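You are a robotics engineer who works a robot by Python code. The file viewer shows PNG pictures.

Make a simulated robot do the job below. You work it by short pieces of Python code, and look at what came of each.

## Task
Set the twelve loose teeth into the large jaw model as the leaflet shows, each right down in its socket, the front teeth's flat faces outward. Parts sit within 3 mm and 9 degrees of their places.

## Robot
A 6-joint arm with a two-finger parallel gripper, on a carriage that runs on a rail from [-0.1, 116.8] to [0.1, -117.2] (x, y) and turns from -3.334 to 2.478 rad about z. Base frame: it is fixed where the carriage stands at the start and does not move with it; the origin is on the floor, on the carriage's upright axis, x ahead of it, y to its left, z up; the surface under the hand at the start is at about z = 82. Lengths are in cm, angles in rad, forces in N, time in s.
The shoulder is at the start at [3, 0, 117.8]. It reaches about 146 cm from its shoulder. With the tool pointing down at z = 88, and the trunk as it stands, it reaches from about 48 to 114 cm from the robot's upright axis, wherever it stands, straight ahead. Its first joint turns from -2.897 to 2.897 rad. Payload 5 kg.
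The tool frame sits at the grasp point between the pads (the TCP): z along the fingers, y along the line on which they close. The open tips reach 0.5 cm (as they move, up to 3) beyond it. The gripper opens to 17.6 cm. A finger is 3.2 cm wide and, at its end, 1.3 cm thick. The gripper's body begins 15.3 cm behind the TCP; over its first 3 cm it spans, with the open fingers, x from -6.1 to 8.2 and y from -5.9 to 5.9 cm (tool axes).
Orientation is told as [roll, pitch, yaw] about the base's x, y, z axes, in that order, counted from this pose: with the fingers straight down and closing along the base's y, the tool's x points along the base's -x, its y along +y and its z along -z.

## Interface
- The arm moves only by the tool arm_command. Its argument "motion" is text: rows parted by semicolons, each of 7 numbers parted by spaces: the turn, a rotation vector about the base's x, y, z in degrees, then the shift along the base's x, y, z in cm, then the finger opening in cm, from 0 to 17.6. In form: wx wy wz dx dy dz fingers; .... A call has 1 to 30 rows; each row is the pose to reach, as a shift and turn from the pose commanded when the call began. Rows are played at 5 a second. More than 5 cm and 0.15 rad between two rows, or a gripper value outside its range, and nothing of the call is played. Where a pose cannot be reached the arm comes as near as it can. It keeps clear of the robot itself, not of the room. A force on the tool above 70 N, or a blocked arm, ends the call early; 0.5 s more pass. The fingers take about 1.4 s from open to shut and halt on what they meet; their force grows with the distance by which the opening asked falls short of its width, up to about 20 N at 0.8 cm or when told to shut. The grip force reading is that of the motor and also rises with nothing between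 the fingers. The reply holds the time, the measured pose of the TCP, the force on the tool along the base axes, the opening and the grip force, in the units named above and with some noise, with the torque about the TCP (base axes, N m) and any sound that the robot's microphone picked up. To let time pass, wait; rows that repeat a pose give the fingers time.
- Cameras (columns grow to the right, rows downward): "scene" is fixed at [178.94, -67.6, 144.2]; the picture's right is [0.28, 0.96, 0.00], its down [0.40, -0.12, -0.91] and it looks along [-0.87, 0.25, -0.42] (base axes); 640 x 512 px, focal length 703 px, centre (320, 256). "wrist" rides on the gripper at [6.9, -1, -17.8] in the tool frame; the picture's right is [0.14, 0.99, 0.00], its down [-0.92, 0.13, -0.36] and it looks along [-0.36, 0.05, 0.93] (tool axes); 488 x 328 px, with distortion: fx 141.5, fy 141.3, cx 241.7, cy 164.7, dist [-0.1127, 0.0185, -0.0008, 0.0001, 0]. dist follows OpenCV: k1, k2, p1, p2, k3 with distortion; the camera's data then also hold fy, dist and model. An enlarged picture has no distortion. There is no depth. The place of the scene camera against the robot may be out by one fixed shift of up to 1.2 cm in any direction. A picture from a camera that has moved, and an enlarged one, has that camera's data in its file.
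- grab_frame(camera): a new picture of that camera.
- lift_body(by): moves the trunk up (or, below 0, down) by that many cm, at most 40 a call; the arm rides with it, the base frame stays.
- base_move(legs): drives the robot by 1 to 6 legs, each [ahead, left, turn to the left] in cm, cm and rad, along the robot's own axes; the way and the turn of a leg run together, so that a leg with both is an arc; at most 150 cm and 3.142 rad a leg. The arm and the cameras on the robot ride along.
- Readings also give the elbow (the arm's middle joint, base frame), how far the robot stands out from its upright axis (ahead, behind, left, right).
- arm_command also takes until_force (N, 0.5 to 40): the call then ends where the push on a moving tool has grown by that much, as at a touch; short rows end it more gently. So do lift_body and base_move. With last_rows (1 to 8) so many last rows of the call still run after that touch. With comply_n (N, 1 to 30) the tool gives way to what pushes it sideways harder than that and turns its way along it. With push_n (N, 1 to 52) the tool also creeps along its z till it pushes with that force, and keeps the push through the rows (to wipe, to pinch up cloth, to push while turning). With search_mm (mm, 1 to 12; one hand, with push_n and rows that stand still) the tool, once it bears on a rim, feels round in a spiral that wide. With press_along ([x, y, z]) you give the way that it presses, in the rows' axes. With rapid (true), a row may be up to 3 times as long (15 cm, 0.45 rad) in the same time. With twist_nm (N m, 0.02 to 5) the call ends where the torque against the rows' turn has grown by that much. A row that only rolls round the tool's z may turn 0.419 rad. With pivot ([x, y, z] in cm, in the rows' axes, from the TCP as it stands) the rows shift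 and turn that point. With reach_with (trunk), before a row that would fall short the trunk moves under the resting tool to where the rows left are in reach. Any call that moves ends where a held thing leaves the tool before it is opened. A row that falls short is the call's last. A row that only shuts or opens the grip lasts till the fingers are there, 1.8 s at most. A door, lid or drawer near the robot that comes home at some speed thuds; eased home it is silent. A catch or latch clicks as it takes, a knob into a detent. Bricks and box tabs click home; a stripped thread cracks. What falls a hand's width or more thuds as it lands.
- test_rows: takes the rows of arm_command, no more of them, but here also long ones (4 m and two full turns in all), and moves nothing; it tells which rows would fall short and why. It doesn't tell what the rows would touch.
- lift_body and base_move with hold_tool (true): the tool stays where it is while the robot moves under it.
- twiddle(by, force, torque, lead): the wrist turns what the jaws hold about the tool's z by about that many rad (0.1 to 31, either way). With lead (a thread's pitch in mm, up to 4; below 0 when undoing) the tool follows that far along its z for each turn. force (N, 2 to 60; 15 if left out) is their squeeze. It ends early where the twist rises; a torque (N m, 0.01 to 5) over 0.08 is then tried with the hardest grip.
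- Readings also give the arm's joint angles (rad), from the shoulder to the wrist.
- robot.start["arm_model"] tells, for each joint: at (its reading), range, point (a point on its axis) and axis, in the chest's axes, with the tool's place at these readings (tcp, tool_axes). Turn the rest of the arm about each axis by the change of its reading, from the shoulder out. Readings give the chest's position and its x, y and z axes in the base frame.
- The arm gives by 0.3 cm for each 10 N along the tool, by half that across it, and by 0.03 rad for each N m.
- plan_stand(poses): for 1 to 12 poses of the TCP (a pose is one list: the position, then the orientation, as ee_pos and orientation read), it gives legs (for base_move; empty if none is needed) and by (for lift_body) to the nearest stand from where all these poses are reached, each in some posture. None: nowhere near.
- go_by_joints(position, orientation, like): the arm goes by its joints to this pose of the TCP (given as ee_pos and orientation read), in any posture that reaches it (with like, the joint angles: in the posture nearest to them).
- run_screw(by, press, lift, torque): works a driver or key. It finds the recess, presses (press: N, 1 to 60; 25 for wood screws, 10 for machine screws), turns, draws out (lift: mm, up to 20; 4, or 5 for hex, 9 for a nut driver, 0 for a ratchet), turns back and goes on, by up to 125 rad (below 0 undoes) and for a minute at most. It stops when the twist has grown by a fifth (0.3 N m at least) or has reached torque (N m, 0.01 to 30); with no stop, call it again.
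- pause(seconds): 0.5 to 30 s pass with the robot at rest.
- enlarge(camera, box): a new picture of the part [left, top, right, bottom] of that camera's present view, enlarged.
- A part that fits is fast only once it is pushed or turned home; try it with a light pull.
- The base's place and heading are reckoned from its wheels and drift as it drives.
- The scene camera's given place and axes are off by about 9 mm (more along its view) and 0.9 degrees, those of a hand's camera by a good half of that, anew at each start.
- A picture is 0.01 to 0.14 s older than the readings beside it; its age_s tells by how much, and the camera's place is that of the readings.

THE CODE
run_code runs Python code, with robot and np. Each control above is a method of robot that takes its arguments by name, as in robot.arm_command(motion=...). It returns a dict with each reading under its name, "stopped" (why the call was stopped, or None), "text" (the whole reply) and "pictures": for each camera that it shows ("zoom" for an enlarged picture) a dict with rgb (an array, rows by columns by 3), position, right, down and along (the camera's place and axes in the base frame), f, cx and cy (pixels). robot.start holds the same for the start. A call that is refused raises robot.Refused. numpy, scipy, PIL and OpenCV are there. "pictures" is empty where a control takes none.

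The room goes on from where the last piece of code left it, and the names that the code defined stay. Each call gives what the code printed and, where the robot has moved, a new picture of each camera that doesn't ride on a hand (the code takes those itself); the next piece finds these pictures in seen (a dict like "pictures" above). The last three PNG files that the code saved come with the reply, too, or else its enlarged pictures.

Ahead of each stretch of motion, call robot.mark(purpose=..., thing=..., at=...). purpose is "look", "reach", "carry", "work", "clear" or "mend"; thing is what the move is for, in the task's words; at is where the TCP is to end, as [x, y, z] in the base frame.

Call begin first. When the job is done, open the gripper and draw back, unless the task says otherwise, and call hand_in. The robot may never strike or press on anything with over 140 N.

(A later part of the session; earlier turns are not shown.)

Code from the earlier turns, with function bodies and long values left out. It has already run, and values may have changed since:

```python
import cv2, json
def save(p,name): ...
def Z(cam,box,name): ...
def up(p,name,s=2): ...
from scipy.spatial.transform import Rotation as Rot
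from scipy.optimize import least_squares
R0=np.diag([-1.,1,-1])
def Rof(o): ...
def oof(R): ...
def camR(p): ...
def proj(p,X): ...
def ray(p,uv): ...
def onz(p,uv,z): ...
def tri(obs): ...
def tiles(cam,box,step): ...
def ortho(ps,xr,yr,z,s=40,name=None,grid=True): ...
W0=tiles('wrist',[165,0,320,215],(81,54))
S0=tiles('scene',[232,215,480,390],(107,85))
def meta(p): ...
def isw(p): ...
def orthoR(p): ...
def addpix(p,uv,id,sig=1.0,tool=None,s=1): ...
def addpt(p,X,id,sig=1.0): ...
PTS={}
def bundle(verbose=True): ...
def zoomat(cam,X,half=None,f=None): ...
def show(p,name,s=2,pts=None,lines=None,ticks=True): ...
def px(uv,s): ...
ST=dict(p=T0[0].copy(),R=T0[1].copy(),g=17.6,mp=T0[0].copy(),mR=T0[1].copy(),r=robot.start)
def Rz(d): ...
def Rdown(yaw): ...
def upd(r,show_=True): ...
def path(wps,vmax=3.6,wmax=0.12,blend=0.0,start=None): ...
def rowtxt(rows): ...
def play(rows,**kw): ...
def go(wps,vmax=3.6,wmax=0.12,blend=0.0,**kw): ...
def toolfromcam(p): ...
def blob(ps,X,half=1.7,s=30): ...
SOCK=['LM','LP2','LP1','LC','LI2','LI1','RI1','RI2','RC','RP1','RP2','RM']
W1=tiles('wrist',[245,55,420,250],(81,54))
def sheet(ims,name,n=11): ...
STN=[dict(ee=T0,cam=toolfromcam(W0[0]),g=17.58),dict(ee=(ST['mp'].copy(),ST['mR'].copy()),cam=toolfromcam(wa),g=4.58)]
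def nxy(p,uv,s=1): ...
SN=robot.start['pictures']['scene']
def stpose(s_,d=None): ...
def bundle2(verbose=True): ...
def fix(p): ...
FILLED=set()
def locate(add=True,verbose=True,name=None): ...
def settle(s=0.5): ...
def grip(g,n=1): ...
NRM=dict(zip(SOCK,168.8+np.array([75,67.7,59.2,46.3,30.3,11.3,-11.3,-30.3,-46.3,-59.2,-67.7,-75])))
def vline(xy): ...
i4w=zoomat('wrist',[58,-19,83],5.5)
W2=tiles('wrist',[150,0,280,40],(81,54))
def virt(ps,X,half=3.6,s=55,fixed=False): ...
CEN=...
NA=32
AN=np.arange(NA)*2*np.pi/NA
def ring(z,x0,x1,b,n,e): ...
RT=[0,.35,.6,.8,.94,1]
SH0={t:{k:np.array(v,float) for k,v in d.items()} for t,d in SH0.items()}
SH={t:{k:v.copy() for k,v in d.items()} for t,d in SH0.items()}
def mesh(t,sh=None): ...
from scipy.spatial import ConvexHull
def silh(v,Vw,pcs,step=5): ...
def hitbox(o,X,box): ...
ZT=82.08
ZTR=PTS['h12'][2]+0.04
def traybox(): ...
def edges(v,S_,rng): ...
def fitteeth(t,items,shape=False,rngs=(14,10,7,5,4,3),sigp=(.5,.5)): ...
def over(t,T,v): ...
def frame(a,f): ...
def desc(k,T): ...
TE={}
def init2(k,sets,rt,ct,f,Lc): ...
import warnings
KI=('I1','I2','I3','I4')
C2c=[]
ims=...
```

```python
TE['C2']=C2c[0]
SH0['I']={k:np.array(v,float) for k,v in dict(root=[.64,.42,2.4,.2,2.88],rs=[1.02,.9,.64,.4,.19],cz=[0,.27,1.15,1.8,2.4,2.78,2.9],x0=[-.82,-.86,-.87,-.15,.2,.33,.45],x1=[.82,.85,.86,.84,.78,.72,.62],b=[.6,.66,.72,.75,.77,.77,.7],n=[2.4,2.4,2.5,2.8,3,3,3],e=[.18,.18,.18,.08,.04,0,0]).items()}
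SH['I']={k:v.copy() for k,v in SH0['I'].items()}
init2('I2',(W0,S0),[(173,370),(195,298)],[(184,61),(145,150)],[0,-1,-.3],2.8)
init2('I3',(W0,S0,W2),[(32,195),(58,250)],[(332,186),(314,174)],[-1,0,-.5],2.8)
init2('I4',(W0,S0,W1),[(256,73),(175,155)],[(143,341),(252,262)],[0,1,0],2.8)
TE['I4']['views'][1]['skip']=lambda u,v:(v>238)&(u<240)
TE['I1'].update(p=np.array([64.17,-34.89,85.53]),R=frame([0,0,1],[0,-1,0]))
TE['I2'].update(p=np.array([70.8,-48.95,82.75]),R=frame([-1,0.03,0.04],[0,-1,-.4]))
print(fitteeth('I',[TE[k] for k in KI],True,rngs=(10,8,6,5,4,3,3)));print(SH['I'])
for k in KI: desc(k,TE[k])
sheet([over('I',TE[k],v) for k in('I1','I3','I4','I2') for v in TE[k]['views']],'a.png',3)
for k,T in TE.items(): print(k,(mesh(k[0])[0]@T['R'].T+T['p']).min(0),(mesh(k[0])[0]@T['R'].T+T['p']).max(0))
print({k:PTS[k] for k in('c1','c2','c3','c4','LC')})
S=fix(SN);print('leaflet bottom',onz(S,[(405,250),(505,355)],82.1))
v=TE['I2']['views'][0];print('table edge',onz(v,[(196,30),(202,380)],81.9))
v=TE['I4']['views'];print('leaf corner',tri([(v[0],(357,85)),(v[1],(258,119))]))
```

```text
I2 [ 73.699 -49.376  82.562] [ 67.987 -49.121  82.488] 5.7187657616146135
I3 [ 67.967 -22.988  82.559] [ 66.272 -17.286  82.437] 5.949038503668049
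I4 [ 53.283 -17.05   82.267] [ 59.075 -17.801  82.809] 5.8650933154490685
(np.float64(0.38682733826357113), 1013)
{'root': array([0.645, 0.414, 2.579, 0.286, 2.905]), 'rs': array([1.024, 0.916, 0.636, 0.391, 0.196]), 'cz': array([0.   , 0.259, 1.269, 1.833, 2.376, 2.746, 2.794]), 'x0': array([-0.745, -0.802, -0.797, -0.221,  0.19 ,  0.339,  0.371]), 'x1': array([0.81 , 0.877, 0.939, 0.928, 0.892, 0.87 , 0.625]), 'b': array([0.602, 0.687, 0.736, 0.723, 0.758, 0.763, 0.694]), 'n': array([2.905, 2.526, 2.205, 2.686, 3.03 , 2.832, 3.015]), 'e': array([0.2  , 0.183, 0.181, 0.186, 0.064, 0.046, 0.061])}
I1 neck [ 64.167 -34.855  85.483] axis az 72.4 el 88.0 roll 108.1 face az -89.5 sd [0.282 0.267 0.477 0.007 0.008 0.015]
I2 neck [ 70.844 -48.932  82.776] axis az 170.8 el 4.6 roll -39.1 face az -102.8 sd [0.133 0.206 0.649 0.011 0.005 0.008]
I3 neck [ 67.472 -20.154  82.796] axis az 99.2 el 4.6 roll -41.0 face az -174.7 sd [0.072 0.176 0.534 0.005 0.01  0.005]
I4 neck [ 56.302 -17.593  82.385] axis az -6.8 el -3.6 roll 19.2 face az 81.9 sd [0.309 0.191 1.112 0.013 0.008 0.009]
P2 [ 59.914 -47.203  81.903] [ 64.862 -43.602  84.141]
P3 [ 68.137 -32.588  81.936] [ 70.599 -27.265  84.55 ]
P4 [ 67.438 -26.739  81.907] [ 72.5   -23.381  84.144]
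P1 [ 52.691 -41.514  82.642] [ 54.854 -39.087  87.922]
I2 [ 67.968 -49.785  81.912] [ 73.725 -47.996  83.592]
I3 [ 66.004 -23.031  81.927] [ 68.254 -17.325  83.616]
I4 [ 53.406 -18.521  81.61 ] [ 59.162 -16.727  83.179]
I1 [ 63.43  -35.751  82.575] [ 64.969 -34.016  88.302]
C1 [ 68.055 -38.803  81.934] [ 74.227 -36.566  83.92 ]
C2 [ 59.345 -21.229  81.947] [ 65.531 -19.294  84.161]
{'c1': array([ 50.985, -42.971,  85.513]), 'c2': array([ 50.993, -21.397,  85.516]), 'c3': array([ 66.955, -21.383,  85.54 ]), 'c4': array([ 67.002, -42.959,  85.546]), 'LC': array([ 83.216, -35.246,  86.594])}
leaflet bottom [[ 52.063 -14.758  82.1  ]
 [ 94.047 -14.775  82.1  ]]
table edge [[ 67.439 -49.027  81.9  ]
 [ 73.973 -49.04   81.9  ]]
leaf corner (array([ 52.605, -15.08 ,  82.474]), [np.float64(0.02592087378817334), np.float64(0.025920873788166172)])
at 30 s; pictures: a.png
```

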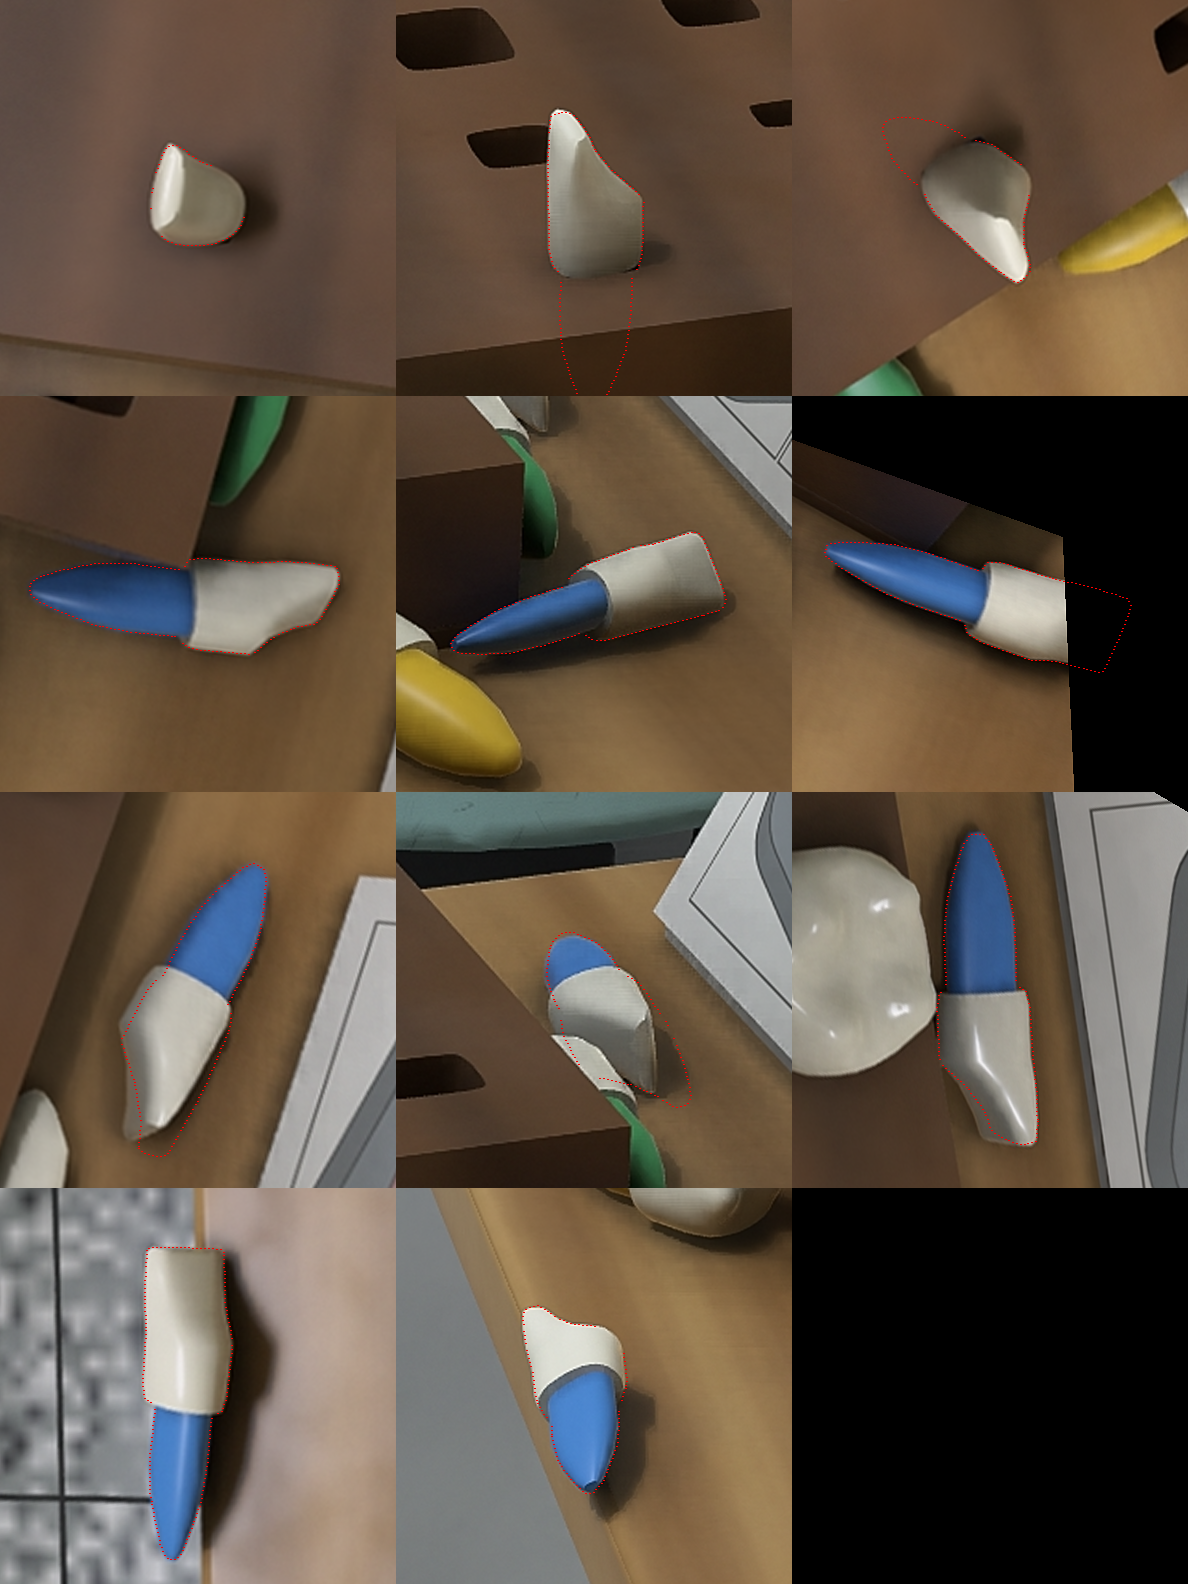

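```python
TE['I4'].update(p=np.array([56.15,-17.72,82.65]),R=frame([1,-.2,.09],[0,1,.15]))
SH['I']={k:v.copy() for k,v in SH0['I'].items()}
print(fitteeth('I',[TE[k] for k in KI],True,rngs=(8,6,5,4,3,3)));print(SH['I'])
for k in KI: desc(k,TE[k])
sheet([over('I',TE[k],v) for k in('I4','I2') for v in TE[k]['views']],'a.png',3)
ZT=81.93;ZTR=85.56;ZG=86.67
AM=robot.start['arm_model'];JI=[0,1,3,4,5,6];CH=np.array(robot.start['chest position'])
AX=np.array(AM['axis'])[JI];AX/=np.linalg.norm(AX,axis=1,keepdims=True);AP=np.array(AM['point'])[JI]+CH;Q0=np.array(AM['at'])[JI];QR=np.array(AM['range'])[JI]
def rod(a,t):
    K=np.array([[0,-a[2],a[1]],[a[2],0,-a[0]],[-a[1],a[0],0]]);return np.eye(3)+np.sin(t)*K+(1-np.cos(t))*K@K
def fk(q,jac=False):
    R=np.eye(3);t=np.zeros(3);A=[];P=[]
    for a,p,d in zip(AX,AP,q-Q0):
        A.append(R@a);P.append(R@p+t);r=rod(a,d);t=t+R@(p-r@p);R=R@r
    pe=R@(np.array(AM['tcp'])+CH)+t;Re=R@R0
    if jac: A=np.array(A);P=np.array(P);return pe,Re,np.r_[np.cross(A,pe-P).T,A.T*30],P
    return pe,Re
def ik1(p,R,q):
    q=np.array(q,float)
    for i in range(80):
        pe,Re,J,_=fk(q,True);e=np.r_[p-pe,30*Rot.from_matrix(R@Re.T).as_rotvec()]
        if np.linalg.norm(e)<1e-3: return q
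        d=np.linalg.solve(J.T@J+.05*np.eye(6),J.T@e);q+=d*min(1,.4/np.abs(d).max())
    return None
def wrap(a): return (a+np.pi)%(2*np.pi)-np.pi
def iks(p,R):
    for q4,q6 in((0,0),(1.5,-1.5),(-1.5,1.5),(1.5,1.5),(0,2.5)):
        q=ik1(p,R,[.4,.8,1.6,q4,.7,q6])
        if q is not None and QR[2,0]<q[2]<3: break
    else: return []
    out=[wrap(q),wrap(q*[1,1,1,1,-1,1]+[0,0,0,np.pi,0,np.pi])]
    return [q for q in out if (q>QR[:,0]+.04).all() and (q<QR[:,1]-.04).all()]
def qnow(): return np.array(ST['r']['joint angles'])[JI]
print(fk(qnow())[0],ST['mp'],iks(ST['mp'],ST['mR']),qnow())
# finger profile: (offset outward from the pad face, tool z)
def seg(a,b,st=.25): n=max(2,int(np.hypot(b[0]-a[0],b[1]-a[1])/st)+1);return np.linspace(a,b,n)
def arc(c,r,a0,a1,n): a=np.radians(np.linspace(a0,a1,n));return np.c_[c[0]+r*np.cos(a),c[1]+r*np.sin(a)]
def extr(pr,xs): return np.concatenate([np.c_[np.full(len(pr),x),pr] for x in xs])
xs=np.linspace(-1.62,1.62,11)
FING=np.concatenate([extr(np.r_[seg((0,2.92),(0,-1.25)),arc((.68,2.33),.65,-60,130,10),seg((1.1,1.8),(1.15,-1))],xs),extr(seg((1.65,1.4),(2.2,-.7)),[-.8,-.4,0,.4,.8]),
  extr(np.r_[arc((1.78,-1.57),1.13,-90,150,14),arc((1.92,-6.57),1.13,-90,90,7)],np.linspace(-1.75,1.75,9)),extr(np.r_[seg((.1,-1.8),(.2,-13),.7),seg((2.6,-2.5),(2.8,-13),.7)],[-1.62,0,1.62])])
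def boxpts(lo,hi,n=6):
    g=np.stack(np.meshgrid(*[np.linspace(0,1,n)]*3),-1).reshape(-1,3);g=g[((g==0)|(g==1)).any(1)];return np.array(lo)+g*(np.array(hi)-lo)
BODY=np.r_[boxpts([-7,-6.3,-24],[8.8,6.3,-15.2]),boxpts([-7.5,-7.5,-40],[7.5,7.5,-25],4)]
def gpts(g): F=FING+[0,g/2,0];return np.r_[F,F*[1,-1,1],BODY]
def sdbox(X,b): c,R,h=b;q=np.abs((X-c)@R)-h;return np.linalg.norm(np.maximum(q,0),axis=1)+np.minimum(q.max(1),0)
ul=np.array([0,.5,.866]);LEAF=(np.array([73.3,-15.1,82.45])+ul*15+np.array([0,.866,-.5])*.3,np.stack([[1,0,0],ul,np.cross([1,0,0],ul)],1),np.array([21,15.3,.3]))
TABLE=(np.array([100,-19.05,ZT-2]),np.eye(3),np.array([51,30,2]))
OTHER=(np.array([118,-28,ZT+3]),np.eye(3),np.array([12,16,5]))
from scipy.spatial import cKDTree
from scipy.interpolate import splprep,splev
FM=[np.array([92.58,-41.15]),np.array([95.93,-24.3])]
tck,_=splprep(np.array([[94.8,-41.9],FM[0]]+[PTS[k][:2] for k in SOCK]+[FM[1],[98.2,-24.3]]).T,s=.02);ARCH=np.array(splev(np.linspace(0,1,400),tck)).T;AT=cKDTree(ARCH);AW=1.15+.75*np.abs(np.linspace(-1,1,400))
def sdgum(X):
    d,i=AT.query(X[:,:2]);a=(d-AW[i]-np.maximum(0,ZG-X[:,2])*.3);b=X[:,2]-ZG
    return np.hypot(np.maximum(a,0),np.maximum(b,0))+np.minimum(np.maximum(a,b),0)
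HULL={}
def hulls():
    for t in 'PCI':
        V,pcs=mesh(t);HULL[t]=[ConvexHull(V[:6*NA:2]).equations,ConvexHull(V[6*NA::2]).equations]
    HULL['M']=[ConvexHull(np.r_[ring(0,-1.45,1.45,1.6,2.6,0),ring(.4,-1.56,1.56,1.74,2.6,0),ring(1.4,-1.56,1.56,1.74,2.6,0),ring(2.32,-1,1,1.1,4,0)][::2]).equations]
hulls()
def sdtooth(X,t,p,R):
    L=(X-p)@R;d=np.linalg.norm(L,axis=1)-3.4;m=d<2
    if m.any(): d[m]=np.min([(L[m]@e[:,:3].T+e[:,3]).max(1) for e in HULL[t]],0)
    return d
def seat(k,flip=False): return np.r_[PTS[k][:2],ZG],Rz(NRM[k]+(180 if flip else 0))
def world(loose,placed):
    W=[('table',lambda X:sdbox(X,TABLE)),('tray',lambda X,b=traybox():sdbox(X,b)),('leaf',lambda X:sdbox(X,LEAF)),('other',lambda X:sdbox(X,OTHER)),('gum',sdgum)]
    for k in loose: W.append((k,lambda X,k=k:sdtooth(X,k[0],TE[k]['p'],TE[k]['R'])))
    for k in placed: W.append((k,lambda X,k=k,s=seat(k):sdtooth(X,k[1],*s)))
    for p,a in zip(FM,(251,87)): W.append(('FM',lambda X,p=p,a=a:sdtooth(X,'M',np.r_[p,ZG],Rz(a))))
    return W
def clear(X,W):
    d=sorted((round(float(f(X).min()),2),n) for n,f in W);return d[:3]
def graspR(T,th,ph,flip):
    """th: angle between tool z and the root direction; ph: roll about the tooth axis from lying-up"""
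    a=T['R'][:,2];h=np.cross([0,0,1],a);h/=np.linalg.norm(h);u=np.cross(a,h);th,ph=np.radians([th,ph])
    m=u*np.cos(ph)+h*np.sin(ph);z=-a*np.cos(th)-m*np.sin(th);x=a*np.sin(th)-m*np.cos(th)   # x: toward the table-side corner
    if flip: x=-x
    return np.stack([x,np.cross(z,x),z],1),m
def grasp(T,th,ph,dep,lat,flip=False,u0=.85):
    """grip point (u0 on the axis) lies dep behind the tip edge and lat inside the table-side pad edge"""
    R,m=graspR(T,th,ph,flip);G=T['p']+T['R'][:,2]*u0;xl=(1.6-lat)*(-1 if flip else 1)
    return G-R@np.array([xl,0,2.92-dep]),R
def place(T,gp,gR,k,flip=False,up=0):
    sp,sR=seat(k,flip);M=sR@T['R'].T;return sp+[0,0,up]+M@(gp-T['p']),M@gR
def width(k,gR):
    V=mesh(k[0])[0]@TE[k]['R'].T@gR[:,1];return V.max()-V.min(),(V.max()+V.min())/2
def scan(k,loose,ths=(25,35,45,55,65,75),phs=(-30,-20,-10,0,10,20,30),dep=.4,gap=.5):
    W=world([l for l in loose if l!=k],[]);T=TE[k]
    for th in ths:
        row=[]
        for ph in phs:
            best=None
            for lat in(.4,.7,1.0,1.4,1.8,2.2,2.6):
                p,R=grasp(T,th,ph,dep,lat);w,c=width(k,R);p=p+R[:,1]*c;cl=clear(gpts(w+gap)@R.T+p,W)[0]
                short=max(0,.12-((gpts(w)@R.T+p-T['p'])@T['R'][:,2]).min())
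                sc=min(cl[0],.15)*10-short
                if best is None or sc>best[0]: best=(sc,'%5.2f %-5s l%.1f s%.1f'%(cl[0],cl[1],lat,short))
            row.append(best[1])
        print(k,th,' | '.join(row))
ALL=list(TE)
for k in('P2','P3','P4'): scan(k,ALL)
```

```text
(np.float64(0.08307320803736878), 1044)
{'root': array([0.647, 0.42 , 2.667, 0.226, 2.901]), 'rs': array([1.019, 0.902, 0.634, 0.393, 0.203]), 'cz': array([0.   , 0.244, 1.212, 1.743, 2.393, 2.696, 2.795]), 'x0': array([-0.808, -0.848, -0.842, -0.305,  0.109,  0.237,  0.293]), 'x1': array([0.798, 0.858, 0.859, 0.827, 0.748, 0.661, 0.587]), 'b': array([0.615, 0.693, 0.729, 0.72 , 0.733, 0.722, 0.686]), 'n': array([2.565, 2.411, 2.356, 3.031, 3.695, 4.735, 3.106]), 'e': array([0.175, 0.171, 0.17 , 0.171, 0.162, 0.183, 0.193])}
I1 neck [ 64.17  -34.879  85.548] axis az -26.9 el 89.7 roll -152.6 face az -89.5 sd [0.282 0.241 0.42  0.007 0.007 0.012]
I2 neck [ 70.834 -48.956  82.763] axis az 171.5 el 4.0 roll -40.3 face az -101.9 sd [0.125 0.195 0.667 0.01  0.005 0.007]
I3 neck [ 67.442 -20.151  82.775] axis az 99.9 el 4.0 roll -41.3 face az -173.7 sd [0.067 0.156 0.472 0.005 0.009 0.005]
I4 neck [ 56.238 -17.747  82.589] axis az -11.7 el 2.2 roll 7.7 face az 78.6 sd [0.147 0.16  0.502 0.009 0.006 0.005]
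[ 92.295 -24.41   90.304] [ 92.38 -24.44  90.3 ] [array([ 0.267,  0.942,  1.381,  0.   ,  0.816, -0.333])] [ 0.267  0.941  1.382  0.     0.817 -0.333]
P2 25 -1.23 gum   l0.4 s0.9 | -0.83 tray  l0.4 s0.9 | -1.13 tray  l0.4 s0.9 | -1.43 tray  l0.4 s0.9 | -1.81 tray  l2.6 s0.0 | -1.81 tray  l2.2 s0.1 | -1.81 tray  l1.8 s0.3
P2 35 -0.65 table l0.4 s1.3 | -0.57 tray  l0.4 s1.3 | -0.88 tray  l0.4 s1.3 | -1.18 tray  l0.4 s1.3 | -1.57 tray  l0.4 s1.3 | -1.81 table l2.6 s0.0 | -1.79 tray  l2.2 s0.2
P2 45 -0.63 table l0.4 s1.6 | -0.37 tray  l0.4 s1.6 | -0.65 tray  l0.4 s1.6 | -1.00 tray  l0.4 s1.6 | -1.39 tray  l0.4 s1.6 | -1.81 tray  l2.6 s0.0 | -1.81 tray  l2.6 s0.0
P2 55 -0.60 table l0.4 s1.8 | -0.32 tray  l0.4 s1.8 | -0.48 tray  l0.4 s1.8 | -0.85 tray  l0.4 s1.8 | -1.25 tray  l0.4 s1.8 | -1.61 tray  l0.4 s1.8 | -1.80 tray  l2.6 s0.0
P2 65 -0.57 table l0.4 s2.0 | -0.30 tray  l0.4 s2.0 | -0.43 tray  l0.4 s2.0 | -0.70 tray  l0.4 s2.0 | -1.09 tray  l0.4 s2.0 | -1.46 tray  l0.4 s2.0 | -1.81 tray  l2.6 s0.0
P2 75 -0.52 table l0.4 s2.6 | -0.28 tray  l0.4 s2.6 | -0.41 tray  l0.4 s2.6 | -0.62 tray  l0.4 s2.6 | -0.97 tray  l0.4 s2.6 | -1.42 tray  l0.4 s2.6 | -1.81 tray  l2.6 s0.5
P3 25 -0.40 table l0.4 s0.9 | -0.36 tray  l0.4 s0.9 | -0.64 tray  l0.4 s0.9 | -0.95 tray  l0.4 s0.9 | -1.50 tray  l0.4 s0.9 | -1.81 tray  l2.6 s0.0 | -1.81 tray  l2.2 s0.1
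P3 35 -0.39 table l0.4 s1.3 | -0.34 tray  l0.4 s1.3 | -0.54 tray  l0.4 s1.3 | -0.84 tray  l0.4 s1.3 | -1.17 tray  l0.4 s1.3 | -1.81 tray  l2.6 s0.0 | -1.79 tray  l2.6 s0.0
P3 45 -0.36 table l0.4 s1.6 | -0.32 tray  l0.4 s1.6 | -0.51 tray  l0.4 s1.6 | -0.81 tray  l0.4 s1.6 | -1.08 tray  l0.4 s1.6 | -1.44 tray  l0.4 s1.6 | -1.81 tray  l2.6 s0.0
P3 55 -0.33 table l0.4 s1.8 | -0.30 tray  l0.4 s1.8 | -0.48 tray  l0.4 s1.8 | -0.79 tray  l0.4 s1.8 | -1.07 tray  l0.4 s1.8 | -1.39 tray  l0.4 s1.8 | -1.81 tray  l2.6 s0.0
P3 65 -0.29 table l0.4 s2.0 | -0.29 tray  l0.4 s2.0 | -0.45 tray  l0.4 s2.0 | -0.85 tray  l1.4 s1.1 | -1.19 tray  l2.6 s0.0 | -1.49 tray  l2.6 s0.0 | -1.81 tray  l2.6 s0.0
P3 75 -0.23 table l1.0 s2.0 | -0.27 tray  l0.4 s2.6 | -0.44 tray  l0.4 s2.6 | -0.93 tray  l2.6 s0.5 | -1.13 tray  l2.6 s0.5 | -1.43 tray  l2.6 s0.5 | -1.72 tray  l2.6 s0.5
P4 25 -1.77 tray  l1.0 s0.6 | -1.81 tray  l2.2 s0.1 | -1.80 tray  l2.6 s0.0 | -1.43 tray  l0.4 s0.9 | -0.99 tray  l0.4 s0.9 | -1.53 tray  l1.0 s0.6 | -1.66 tray  l0.7 s0.8
P4 35 -1.77 tray  l1.8 s0.5 | -1.81 table l2.6 s0.0 | -1.57 tray  l0.4 s1.3 | -1.00 tray  l0.4 s1.3 | -0.77 P3    l0.4 s1.3 | -0.89 P3    l1.0 s0.9 | -1.03 P3    l1.0 s0.9
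P4 45 -1.61 tray  l0.4 s1.6 | -1.61 tray  l0.4 s1.6 | -1.15 tray  l0.4 s1.6 | -0.69 tray  l0.4 s1.6 | -0.76 P3    l0.7 s1.4 | -0.91 P3    l1.4 s0.9 | -1.01 P3    l1.0 s1.2
P4 55 -1.45 tray  l0.4 s1.8 | -1.33 tray  l0.4 s1.8 | -0.79 tray  l0.4 s1.8 | -0.44 P3    l0.4 s1.8 | -0.63 P3    l0.4 s1.8 | -0.90 P3    l1.4 s1.0 | -0.99 P3    l1.0 s1.4
P4 65 -1.12 tray  l0.4 s2.0 | -0.99 tray  l0.4 s2.0 | -0.51 tray  l0.4 s2.0 | -0.41 P3    l0.4 s2.0 | -0.51 P3    l0.4 s2.0 | -0.74 P3    l0.4 s2.0 | -1.01 table l2.2 s0.4
P4 75 -0.78 tray  l0.4 s2.6 | -0.61 tray  l0.4 s2.6 | -0.31 tray  l0.4 s2.6 | -0.35 P3    l0.4 s2.6 | -0.42 P3    l0.4 s2.6 | -0.60 P3    l0.4 s2.6 | -0.71 P3    l0.4 s2.6
at 30 s; pictures: a.png
```

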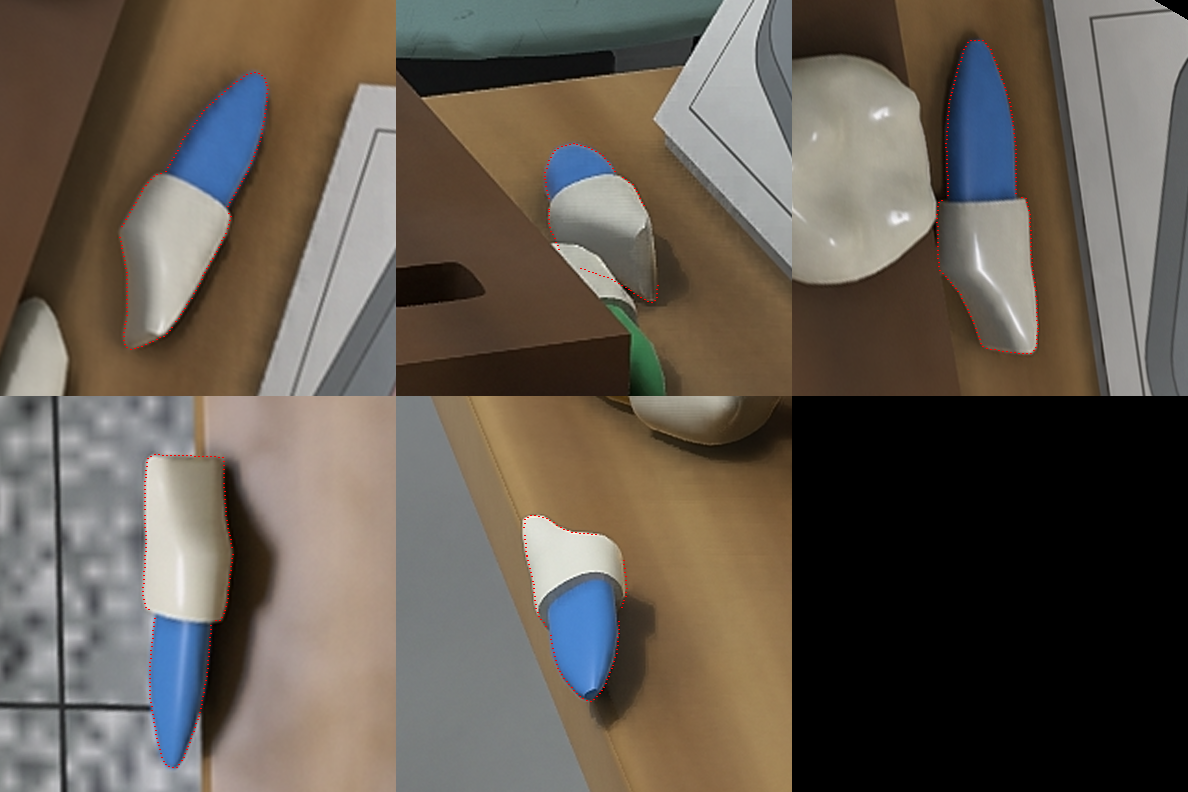

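```python
LOOSE=list(TE);PLACED=['LM','RM']
def push_clear(p,R,g,f,d,c):
    """shift p along d so that the clearance f is c"""
    p=np.array(p,float);d=np.array(d,float);X=gpts(g)@R.T;lo,hi=-4,6
    for i in range(22):
        m=(lo+hi)/2
        if f(X+p+d*m).min()<c: lo=m
        else: hi=m
    return p+d*hi
ftab=lambda X:X[:,2]-ZT
ftray=lambda X:sdbox(X,traybox())
def short(T,p,R,w): return .12-((gpts(w)@R.T+p-T['p'])@T['R'][:,2]).min()
T=TE['P3'];W=world([l for l in LOOSE if l!='P3'],PLACED);SC=[]
for ph,c in((-24,.9),(-24,.5),(-24,.2),(-18,.18),(-12,.16),(-6,.15),(0,.15)):
    p,R=grasp(T,62,ph,.35,1.7,True);p=push_clear(p,R,3.3,ftab,[0,0,1],c);p=push_clear(p,R,3.3,ftray,[1,0,0],.15);X=gpts(3.3)@R.T+p
    G=(T['p']+T['R'][:,2]*.85-p)@R
    print(ph,p,clear(X,W),'tooth',sdtooth(X,'P',T['p'],T['R']).min().round(2),'G in tool',G,'short',short(T,p,R,2.4).round(2),iks(p,R));SC.append((p,R))
W2_=world([l for l in LOOSE if l!='P3'],PLACED)
for ph in(-45,0,45,90):
    gp,gR=grasp(T,62,ph,.35,1.7,True)
    for fl in(0,1):
        p,R=place(T,gp,gR,'LP1',fl,max(0,short(T,gp,gR,2.4)));print(ph,fl,'lean',round(np.degrees(np.arctan2(-R[1,2],-R[0,2]))%360),clear(gpts(2.9)@R.T+p,W2_),iks(p,R))
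```

```text
-24 [ 71.078 -28.037  86.825] [(0.15, 'tray'), (0.9, 'table'), (1.45, 'P4')] tooth 0.48 G in tool [-0.431  0.263  4.042] short 0.58 [array([ 0.221,  0.898,  1.714, -0.508,  0.88 , -1.625]), array([ 0.221,  0.898,  1.714,  2.634, -0.88 ,  1.516])]
-24 [ 71.078 -28.037  86.425] [(0.15, 'tray'), (0.5, 'table'), (1.28, 'P4')] tooth 0.17 G in tool [-0.342  0.422  3.686] short 0.67 [array([ 0.221,  0.903,  1.714, -0.51 ,  0.876, -1.622]), array([ 0.221,  0.903,  1.714,  2.632, -0.876,  1.519])]
-24 [ 71.078 -28.037  86.125] [(0.15, 'tray'), (0.2, 'table'), (1.12, 'P4')] tooth -0.03 G in tool [-0.274  0.541  3.419] short 0.74 [array([ 0.221,  0.907,  1.713, -0.511,  0.873, -1.62 ]), array([ 0.221,  0.907,  1.713,  2.63 , -0.873,  1.521])]
-18 [ 70.897 -28.072  85.981] [(0.15, 'tray'), (0.18, 'table'), (0.91, 'P4')] tooth -0.29 G in tool [-0.198  0.735  3.165] short 0.79 [array([ 0.235,  0.871,  1.787, -0.534,  0.744, -1.555]), array([ 0.235,  0.871,  1.787,  2.608, -0.744,  1.587])]
-12 [ 70.754 -28.104  85.797] [(0.15, 'tray'), (0.16, 'table'), (0.76, 'P4')] tooth -0.47 G in tool [-0.113  0.927  2.877] short 0.85 [array([ 0.251,  0.839,  1.86 , -0.576,  0.613, -1.474]), array([ 0.251,  0.839,  1.86 ,  2.566, -0.613,  1.668])]
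-6 [ 70.797 -28.131  85.603] [(0.15, 'table'), (0.15, 'tray'), (0.64, 'P4')] tooth -0.78 G in tool [-0.041  1.253  2.59 ] short 0.92 [array([ 0.266,  0.814,  1.928, -0.649,  0.483, -1.364]), array([ 0.266,  0.814,  1.928,  2.493, -0.483,  1.778])]
0 [ 71.305 -28.152  85.381] [(0.15, 'table'), (0.15, 'tray'), (0.55, 'P4')] tooth -0.82 G in tool [0.024 1.991 2.232] short 1.03 [array([ 0.28 ,  0.798,  1.985, -0.776,  0.36 , -1.201]), array([ 0.28 ,  0.798,  1.985,  2.365, -0.36 ,  1.941])]
-45 0 lean 318 [(-0.06, 'LM'), (0.15, 'gum'), (1.36, 'FM')] []
-45 1 lean 138 [(-0.17, 'leaf'), (0.15, 'gum'), (2.01, 'LM')] [array([ 0.262,  0.945,  2.179,  0.483, -1.067, -0.009])]
0 0 lean 273 [(-0.61, 'LM'), (0.12, 'gum'), (1.57, 'FM')] [array([ 0.689,  1.398,  0.689,  0.753,  1.858, -2.403]), array([ 0.689,  1.398,  0.689, -2.389, -1.858,  0.739])]
0 1 lean 93 [(-0.28, 'leaf'), (0.12, 'gum'), (1.48, 'LM')] [array([ 0.067,  1.039,  1.705, -1.468,  1.08 ,  2.69 ]), array([ 0.067,  1.039,  1.705,  1.674, -1.08 , -0.452])]
45 0 lean 228 [(0.12, 'gum'), (0.93, 'LM'), (2.99, 'FM')] [array([ 0.784,  1.078,  1.574,  1.289,  1.164, -2.603]), array([ 0.784,  1.078,  1.574, -1.852, -1.164,  0.538])]
45 1 lean 48 [(0.12, 'gum'), (0.47, 'LM'), (1.3, 'other')] [array([ 0.132,  1.311,  0.91 , -0.817,  1.689,  2.424]), array([ 0.132,  1.311,  0.91 ,  2.324, -1.689, -0.718])]
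90 0 lean 183 [(0.12, 'gum'), (1.3, 'I1'), (2.0, 'LM')] [array([ 0.652,  0.952,  2.12 , -0.723, -1.029,  0.052])]
90 1 lean 3 [(-0.65, 'LM'), (-0.12, 'other'), (0.12, 'gum')] []
at 30 s; pictures: none, as the robot has not moved
```

```python
def nearq(p,R,q0,w=np.array([2,2,2,1,1,.7])):
    L=iks(p,R)
    return min(L,key=lambda q:np.linalg.norm((q-q0)*w)) if L else None
def jwps(pa,Ra,qa,pb,Rb,qb,g0,g1,n=14,arch=0):
    """orientation follows the joints, the fingertip goes straight"""
    out=[];ta=pa+Ra[:,2]*3;tb=pb+Rb[:,2]*3
    for s in np.linspace(0,1,n+1)[1:]:
        R=fk(qa+(qb-qa)*s)[1];out.append((ta+(tb-ta)*s+[0,0,arch*np.sin(np.pi*s)]-R[:,2]*3,R,g0+(g1-g0)*s))
    return out
def check(rows,W,held=None,gw=None,test=True):
    q=qnow();worst={};dq=0;Q=[]
    for i,(p,R,g) in enumerate(rows):
        X=gpts(gw if gw else g)@R.T+p
        for n,f in W:
            d=f(X).min()
            if d<worst.get(n,(9,))[0]: worst[n]=(round(float(d),2),i)
            if held is not None and 1<i:
                d=f(held@R.T+p).min()
                if d<worst.get('h-'+n,(9,))[0]: worst['h-'+n]=(round(float(d),2),i)
        q2=ik1(p,R,q)
        if q2 is None: print('no ik',i);continue
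        dq=max(dq,np.abs(q2-q).max());q=q2;Q.append(q)
    Q=np.array(Q);print(len(rows),'rows; clearance',sorted(worst.items(),key=lambda a:a[1])[:6],'max dq %.2f'%dq,'limit margin %.2f'%min((Q-QR[:,0]).min(),(QR[:,1]-Q).min()),'end q',q)
    if test: print(robot.test_rows(motion=rowtxt(rows[:30]))['text'][:300])
SC=[]
for ph,c in((-24,.9),(-24,.5),(-23,.2),(-18,.18),(-12,.17),(-6,.17),(0,.17)):
    p,R=grasp(T,62,ph,.35,2.35,False);p=push_clear(p,R,3.3,ftab,[0,0,1],c);p=push_clear(p,R,3.3,ftray,[1,0,0],.17);X=gpts(3.3)@R.T+p
    print(ph,p,clear(X,W),'tooth',sdtooth(X,'P',T['p'],T['R']).min().round(2),'short',short(T,p,R,2.4).round(2),iks(p,R)[:1]);SC.append((p,R))
ST['p']=ST['tp'].copy();ST['R']=Rdown(3.8)
ph_,Rh=SC[0];ph_=ph_-Rh[:,2]*1.5
p0=ST['p']+[0,0,4.5];qb=nearq(ph_,Rh,qnow());pm=ph_+[0,0,5]
rows=[(ST['p'],ST['R'],4.1)]+path([(p0,None,4.1)]+jwps(p0,ST['R'],nearq(p0,ST['R'],qnow()),pm,Rh,nearq(pm,Rh,qb),4.1,3.3)+[(ph_,Rh,3.3)],blend=.35,wmax=.135,start=(ST['p'],ST['R'],4.1))
check(rows,world(LOOSE,['LM']))
```

```text
-24 [ 71.098 -27.428  86.825] [(0.17, 'tray'), (0.9, 'table'), (1.02, 'P4')] tooth 0.48 short -0.01 [array([ 0.213,  0.897,  1.717, -0.505,  0.88 ,  1.522])]
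-24 [ 71.098 -27.428  86.425] [(0.17, 'tray'), (0.5, 'table'), (0.8, 'P4')] tooth 0.16 short 0.08 [array([ 0.213,  0.902,  1.717, -0.507,  0.876,  1.525])]
-23 [ 71.071 -27.433  86.108] [(0.17, 'tray'), (0.2, 'table'), (0.56, 'P4')] tooth -0.12 short 0.15 [array([ 0.216,  0.9  ,  1.729, -0.511,  0.852,  1.537])]
-18 [ 70.917 -27.458  85.981] [(0.17, 'tray'), (0.18, 'table'), (0.33, 'P4')] tooth -0.35 short 0.19 [array([ 0.228,  0.87 ,  1.791, -0.532,  0.744,  1.593])]
-12 [ 70.774 -27.486  85.807] [(0.17, 'table'), (0.17, 'tray'), (0.18, 'P4')] tooth -0.57 short 0.25 [array([ 0.243,  0.838,  1.864, -0.574,  0.613,  1.675])]
-6 [ 70.817 -27.509  85.623] [(0.06, 'P4'), (0.17, 'table'), (0.17, 'tray')] tooth -0.84 short 0.31 [array([ 0.257,  0.813,  1.932, -0.648,  0.483,  1.786])]
0 [ 71.325 -27.527  85.401] [(-0.04, 'P4'), (0.17, 'table'), (0.17, 'tray')] tooth -0.77 short 0.42 [array([ 0.271,  0.797,  1.988, -0.778,  0.361,  1.951])]
17 rows; clearance [('gum', (0.7, 0)), ('FM', (1.08, 0)), ('tray', (1.09, 16)), ('P4', (1.65, 16)), ('P3', (1.68, 16)), ('table', (2.24, 16))] max dq 0.17 limit margin 0.86 end q [ 0.206  0.884  1.707 -0.493  0.902  1.511]
every row is in reach
at 30 s; pictures: scene
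```

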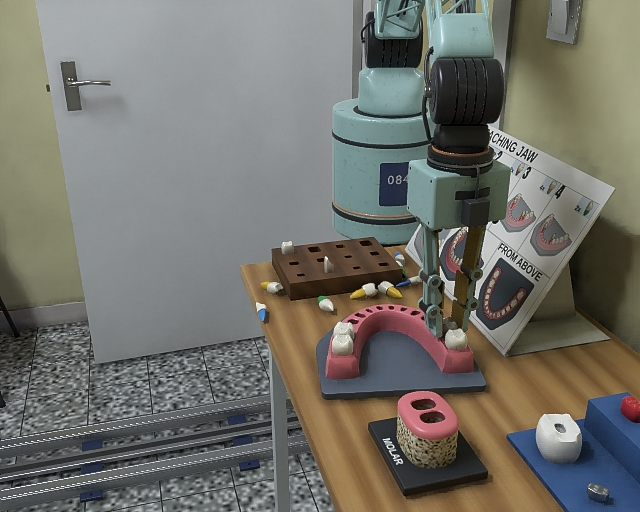

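```python
def minclear(rows,W,gw=None): return min(clear(gpts(gw or g)@R.T+p,W)[0] for p,R,g in rows)
mc=minclear(rows,world(LOOSE,PLACED));print(mc)
assert mc[0]>0.25
robot.mark(purpose='clear',thing='molar',at=list(p0))
play(rows[:1])
robot.mark(purpose='reach',thing='premolar lying in front of the tray',at=list(SC[-1][0]))
play(rows[1:]);settle();locate(name='b.png')
def fingerboxes(p,R,g,m=.06):
    out=[]
    for s in(1,-1):
        out.append((p+R@[0,s*(g/2+.72),.8],R,np.array([1.62+m,.68+m,2.2+m])));out.append((p+R@[0,s*(g/2+1.6),-6.7],R,np.array([1.75+m,1.45+m,6.4+m])));out.append((p+R@[0,s*(g/2+1.5),.4],R,np.array([.9,.65,1.2])))
    out.append((p+R@[1,0,-27],R,np.array([8,6.5,11.5])))
    return out
def views(X,half=3.6,cams=('wrist','scene')):
    vs=[]
    for c in cams:
        z=zoomat(c,X,half*1.05);v=virt([z],X,half);fb=fingerboxes(ST['tp'],ST['tR'],ST['r']['grip_width']);v['occ']=fb[:-1] if c=='wrist' else fb;vs.append(v)
    return vs
def drawpads(im,v):
    for s in(1,-1):
        y=s*ST['r']['grip_width']/2;L=np.array([[1.6,y,-1.2],[1.6,y,2.92],[-1.6,y,2.92],[-1.6,y,-1.2]])@ST['tR'].T+ST['tp']
        cv2.polylines(im,[np.round(proj(v,L)).astype(np.int32)],True,(0,255,255))
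    return im
def look(k,fit=True,rngs=(10,7,5,4,3),name='a.png',cams=('wrist','scene'),occ=None):
    T=TE[k];T['views']=views(T['p'],cams=cams);T['occ']=[traybox()]+(occ or [])
    if fit: print(fitteeth(k[0],[T],rngs=rngs))
    desc(k,T);ims=[cv2.resize(drawpads(over(k[0],T,v),v),None,fx=1.5,fy=1.5,interpolation=cv2.INTER_CUBIC) for v in T['views']];sheet(ims,name,len(ims))
look('P3')
```

```text
(0.47, 'RM')
t 30.4 stop None pos [92.08, -24.53, 90.15] err [-0.125 -0.129 -0.084] [-0.046 -0.175 -0.019] F [0.8, 0.0, 0.3] g 4.14 0.0 q [0.269, 0.941, 0.0, 1.384, 0.0, 0.815, -0.335]
{'mean force': [0.55, 0.42, 0.55], "joints allow a turn about the tool's z of": [3.316, -2.618]}
t 34.1 stop None pos [71.59, -26.9, 88.09] err [-0.011  0.064 -0.07 ] [-0.081  0.13   0.036] F [-0.3, 1.1, 0.4] g 3.22 0.1 q [0.206, 0.885, 0.0, 1.705, -0.492, 0.906, 1.51]
{"joints allow a turn about the tool's z of": [1.396, -4.538]}
t 34.6 stop None pos [71.57, -26.92, 88.1] err [-0.031  0.044 -0.06 ] [0.06  0.055 0.062] F [0.0, 0.2, 0.5] g 3.22 0.1 q [0.206, 0.885, 0.0, 1.707, -0.49, 0.902, 1.508]
{'mean force': [-0.45, 0.09, 0.01]}
located n 12 maxres 0.8 true [ 71.608 -26.924  88.099] true-cmd [ 0.007  0.041 -0.061] [0.087 0.08  0.137] true-cam [-0.131 -0.056  0.084] true-ee [ 0.038 -0.004 -0.001]
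(np.float64(0.06099630249902459), 230)
P3 neck [ 69.446 -29.755  83.043] axis az 94.4 el 12.8 roll 44.5 face az -163.2 sd [0.142 0.071 0.916 0.003 0.003 0.003]
at 35 s; pictures: scene, b.png, a.png
```

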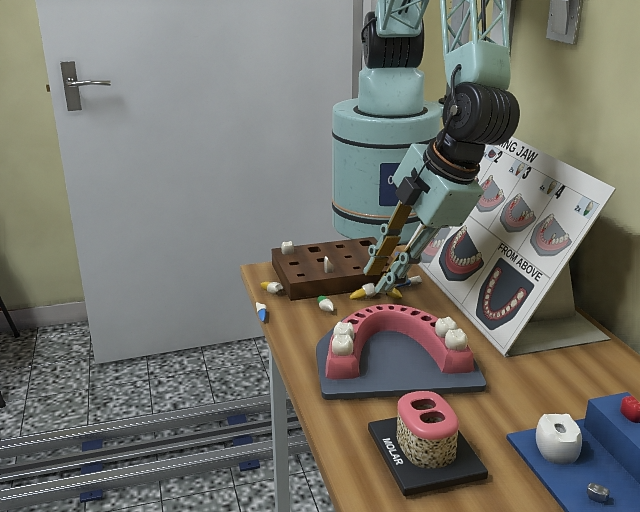

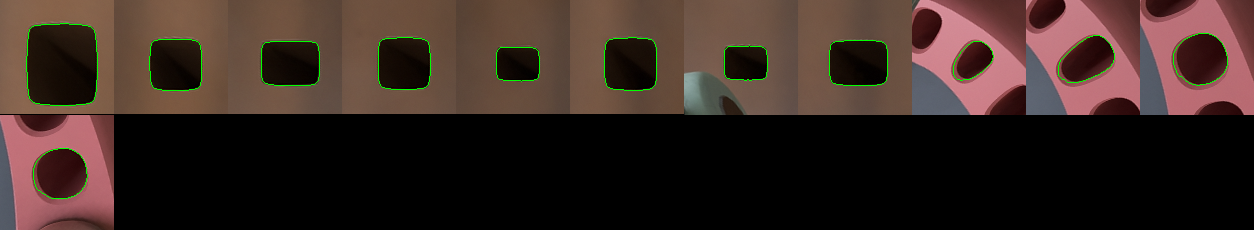

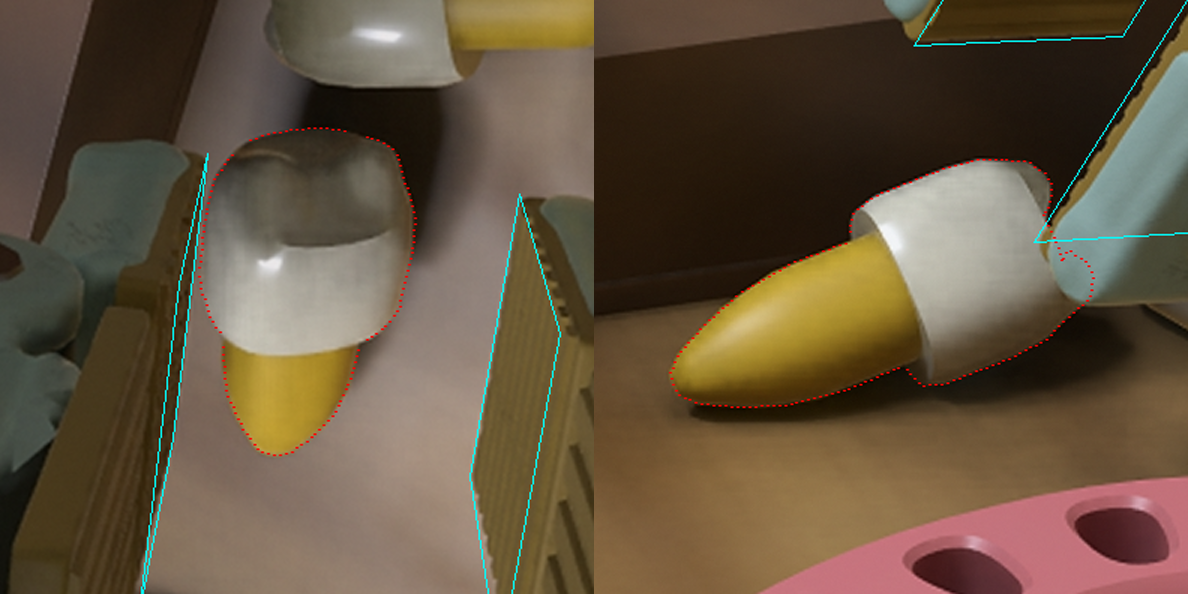

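```python
s=bundle2(False);ST['tp'],ST['tR']=stpose(STN[-1])
def side(poses,teeth,ex,c,name,s=45,ey=(0,0,1),extra=[]):
    ims=[];ex=np.array(ex,float);ey=np.array(ey,float)
    for p,R,g in poses:
        im=np.full((360,400,3),255,np.uint8);f=lambda X:np.round(np.c_[200+(X-c)@ex*s,300-(X-c)@ey*s]).astype(np.int32)
        for b in [traybox(),TABLE]+extra: cv2.fillConvexPoly(im,cv2.convexHull(f(b[0]+(boxpts([-1,-1,-1],[1,1,1],2)*b[2])@b[1].T)),(200,170,130))
        for k in teeth: cv2.fillConvexPoly(im,cv2.convexHull(f(mesh(k[0])[0]@TE[k]['R'].T+TE[k]['p'])),(240,220,0))
        for u in f(gpts(g)@R.T+p): cv2.circle(im,tuple(map(int,u)),1,(0,0,200),-1)
        ims.append(im)
    sheet(ims,name,3)
T=TE['P3'];SC=[]
for th,ph,c,cw,g in((74,-22,.6,.15,2.9),(74,-22,.17,.15,2.9),(72,-19,.17,.5,2.9),(68,-13,.17,.75,2.9),(65,-6,.17,.6,2.9),(62,0,.17,.2,2.9)):
    p,R=grasp(T,th,ph,.35,2.1,False);p=push_clear(p,R,g,ftab,[0,0,1],c);p=push_clear(p,R,g,ftray,[1,0,0],cw);X=gpts(g)@R.T+p
    print(ph,p,clear(X,W),'tooth',sdtooth(X,'P',T['p'],T['R']).min().round(2),'tip',p+R@[0,-g/2,2.9]);SC.append((p,R,g))
side(SC,['P3'],[1,.077,0],np.array([70,-29,82]),'a.png')
```

```text
rms 0.4031201323395364 max 2.6287318732759646 wrist [-0.143 -0.04   0.096] [ 0.003 -0.573  0.308] scene [-0.181 -0.54   0.147] [-0.772  0.575  2.373]
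 stn [ 0.04  -0.057  0.051] [0.097 0.067 0.032] ee-true [-0.145  0.127  0.005]
 stn [-0.023 -0.045  0.023] [ 0.065 -0.057  0.056] ee-true [-0.055 -0.046  0.045]
 stn [ 0.085 -0.038 -0.003] [-0.029  0.02  -0.063] ee-true [ 0.097  0.034 -0.105]
 stn [-0.022  0.044 -0.033] [-0.086 -0.005 -0.052] ee-true [-0.021 -0.018 -0.063]
 stn [-0.038  0.013 -0.111] [ 0.034 -0.03  -0.035] ee-true [0.05  0.008 0.072]
 stn [-0.036  0.014 -0.109] [ 0.032 -0.032 -0.027] ee-true [0.056 0.01  0.065]
 stn [-0.069 -0.069  0.031] [ 0.023 -0.039  0.073] ee-true [ 0.019 -0.119 -0.014]
 stn [-0.011 -0.01   0.001] [0.013 0.017 0.036] ee-true [-0.023 -0.049 -0.026]
 stn [ 0.05  -0.     0.025] [-0.061  0.047 -0.058] ee-true [ 0.052 -0.036  0.047]
 stn [0.039 0.018 0.004] [-0.105 -0.036  0.07 ] ee-true [-0.063 -0.017  0.015]
-22 [ 70.85  -28.184  86.182] [(0.16, 'tray'), (0.6, 'table'), (0.7, 'P4')] tooth -0.08 tip [ 68.494 -28.694  84.014]
-22 [ 70.85  -28.184  85.752] [(0.16, 'tray'), (0.17, 'table'), (0.47, 'P4')] tooth -0.3 tip [ 68.494 -28.694  83.584]
-19 [ 71.111 -28.116  85.744] [(0.17, 'table'), (0.42, 'P4'), (0.51, 'tray')] tooth -0.69 tip [ 68.879 -28.69   83.462]
-13 [ 71.175 -27.978  85.688] [(0.17, 'table'), (0.41, 'P4'), (0.76, 'tray')] tooth -1.02 tip [ 69.205 -28.682  83.21 ]
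-6 [ 71.095 -27.882  85.555] [(0.17, 'table'), (0.36, 'P4'), (0.61, 'tray')] tooth -0.98 tip [ 69.433 -28.66   82.882]
0 [ 71.157 -27.777  85.399] [(0.17, 'table'), (0.18, 'P4'), (0.21, 'tray')] tooth -0.76 tip [ 69.77  -28.645  82.6  ]
at 35 s; pictures: a.png
```

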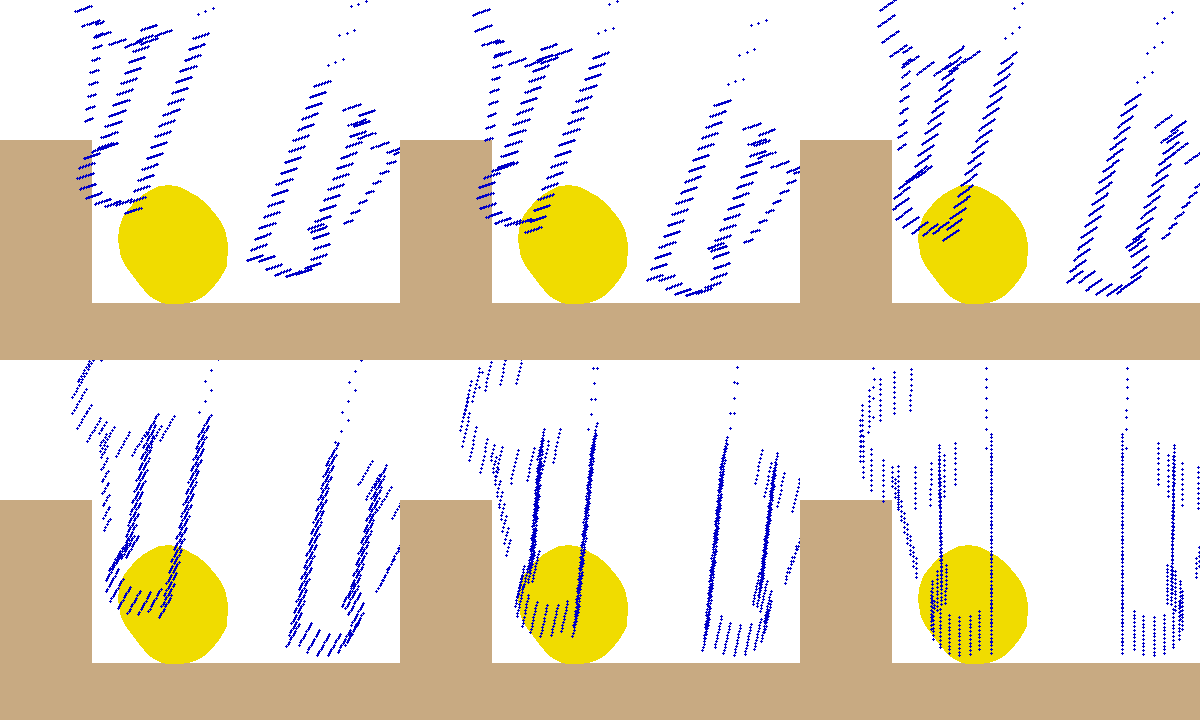

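```python
SC=[];g=2.9
for th,ph,yw,tx,tz in((72,-22,-4.5,68.5,84.7),(74,-21,-4.5,68.35,84.05),(73,-18,-4,68.85,83.78),(70,-13,-3,69.3,83.4),(66,-6,-2,69.6,82.95),(62,0,0,69.82,82.6)):
    p,R=grasp(T,th,ph,.35,2.1,False);R=Rz(yw)@R;p=np.array([tx,-28.65,tz])-R@[0,-g/2,2.9];X=gpts(g)@R.T+p
    print(ph,p,clear(X,W),'tooth',sdtooth(X,'P',T['p'],T['R']).min().round(2));SC.append((p,R,g))
ST['p']=ST['tp'].copy()
r=go(SC,vmax=.5,wmax=.08,blend=.3,until_force=7);settle();locate()
TE['P3']['p']=TE['P3']['p']+[1.6,0,0]
look('P3',fit=False)
```

```text
-22 [ 70.878 -28.227  86.863] [(0.26, 'tray'), (1.02, 'P4'), (1.23, 'table')] tooth 0.42
-21 [ 70.703 -28.336  86.258] [(0.12, 'tray'), (0.68, 'P4'), (0.69, 'table')] tooth 0.05
-18 [ 71.083 -28.293  86.103] [(0.45, 'P4'), (0.57, 'table'), (0.59, 'tray')] tooth -0.5
-13 [ 71.314 -28.15   85.891] [(0.4, 'P4'), (0.41, 'table'), (0.92, 'tray')] tooth -1.05
-6 [ 71.292 -27.979  85.633] [(0.27, 'table'), (0.36, 'P4'), (0.84, 'tray')] tooth -0.91
0 [ 71.207 -27.782  85.399] [(0.17, 'table'), (0.18, 'P4'), (0.21, 'tray')] tooth -0.71
t 36.9 stop stopped in row 9: the force on the tool changed by as much as was asked; the commanded pose now lies on the row's line, as far along as the tool got pos [71.09, -28.3, 86.11] err [-0.117 -0.518  0.711] [ 9.805 17.612 -1.743] F [0.9, 0.0, -1.1] g 2.94 0.1 q [0.316, 0.883, 0.0, 1.703, -0.243, 0.819, 1.358]
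{"joints allow a turn about the tool's z of": [1.571, -4.363], 'stopped in row 9': "the force on the tool changed by as much as was asked; the commanded pose now lies on the row's line, as far along as the tool got"}
t 37.5 stop None pos [71.0, -28.3, 86.11] err [-0.09  0.    0.  ] [0. 0. 0.] F [-0.5, 0.1, 1.3] g 2.94 0.0 q [0.316, 0.883, 0.0, 1.703, -0.243, 0.819, 1.358]
{'mean force': [0.07, -0.18, -0.51]}
located n 13 maxres 1.0 true [ 71.079 -28.38   86.116] true-cmd [-0.011 -0.08   0.006] [0.002 0.121 0.063] true-cam [-0.158  0.049 -0.037] true-ee [ 0.079 -0.08   0.006]
P3 neck [ 71.046 -29.755  83.043] axis az 94.4 el 12.8 roll 44.5 face az -163.2 sd [0.142 0.071 0.916 0.003 0.003 0.003]
at 37 s; pictures: scene, a.png
```

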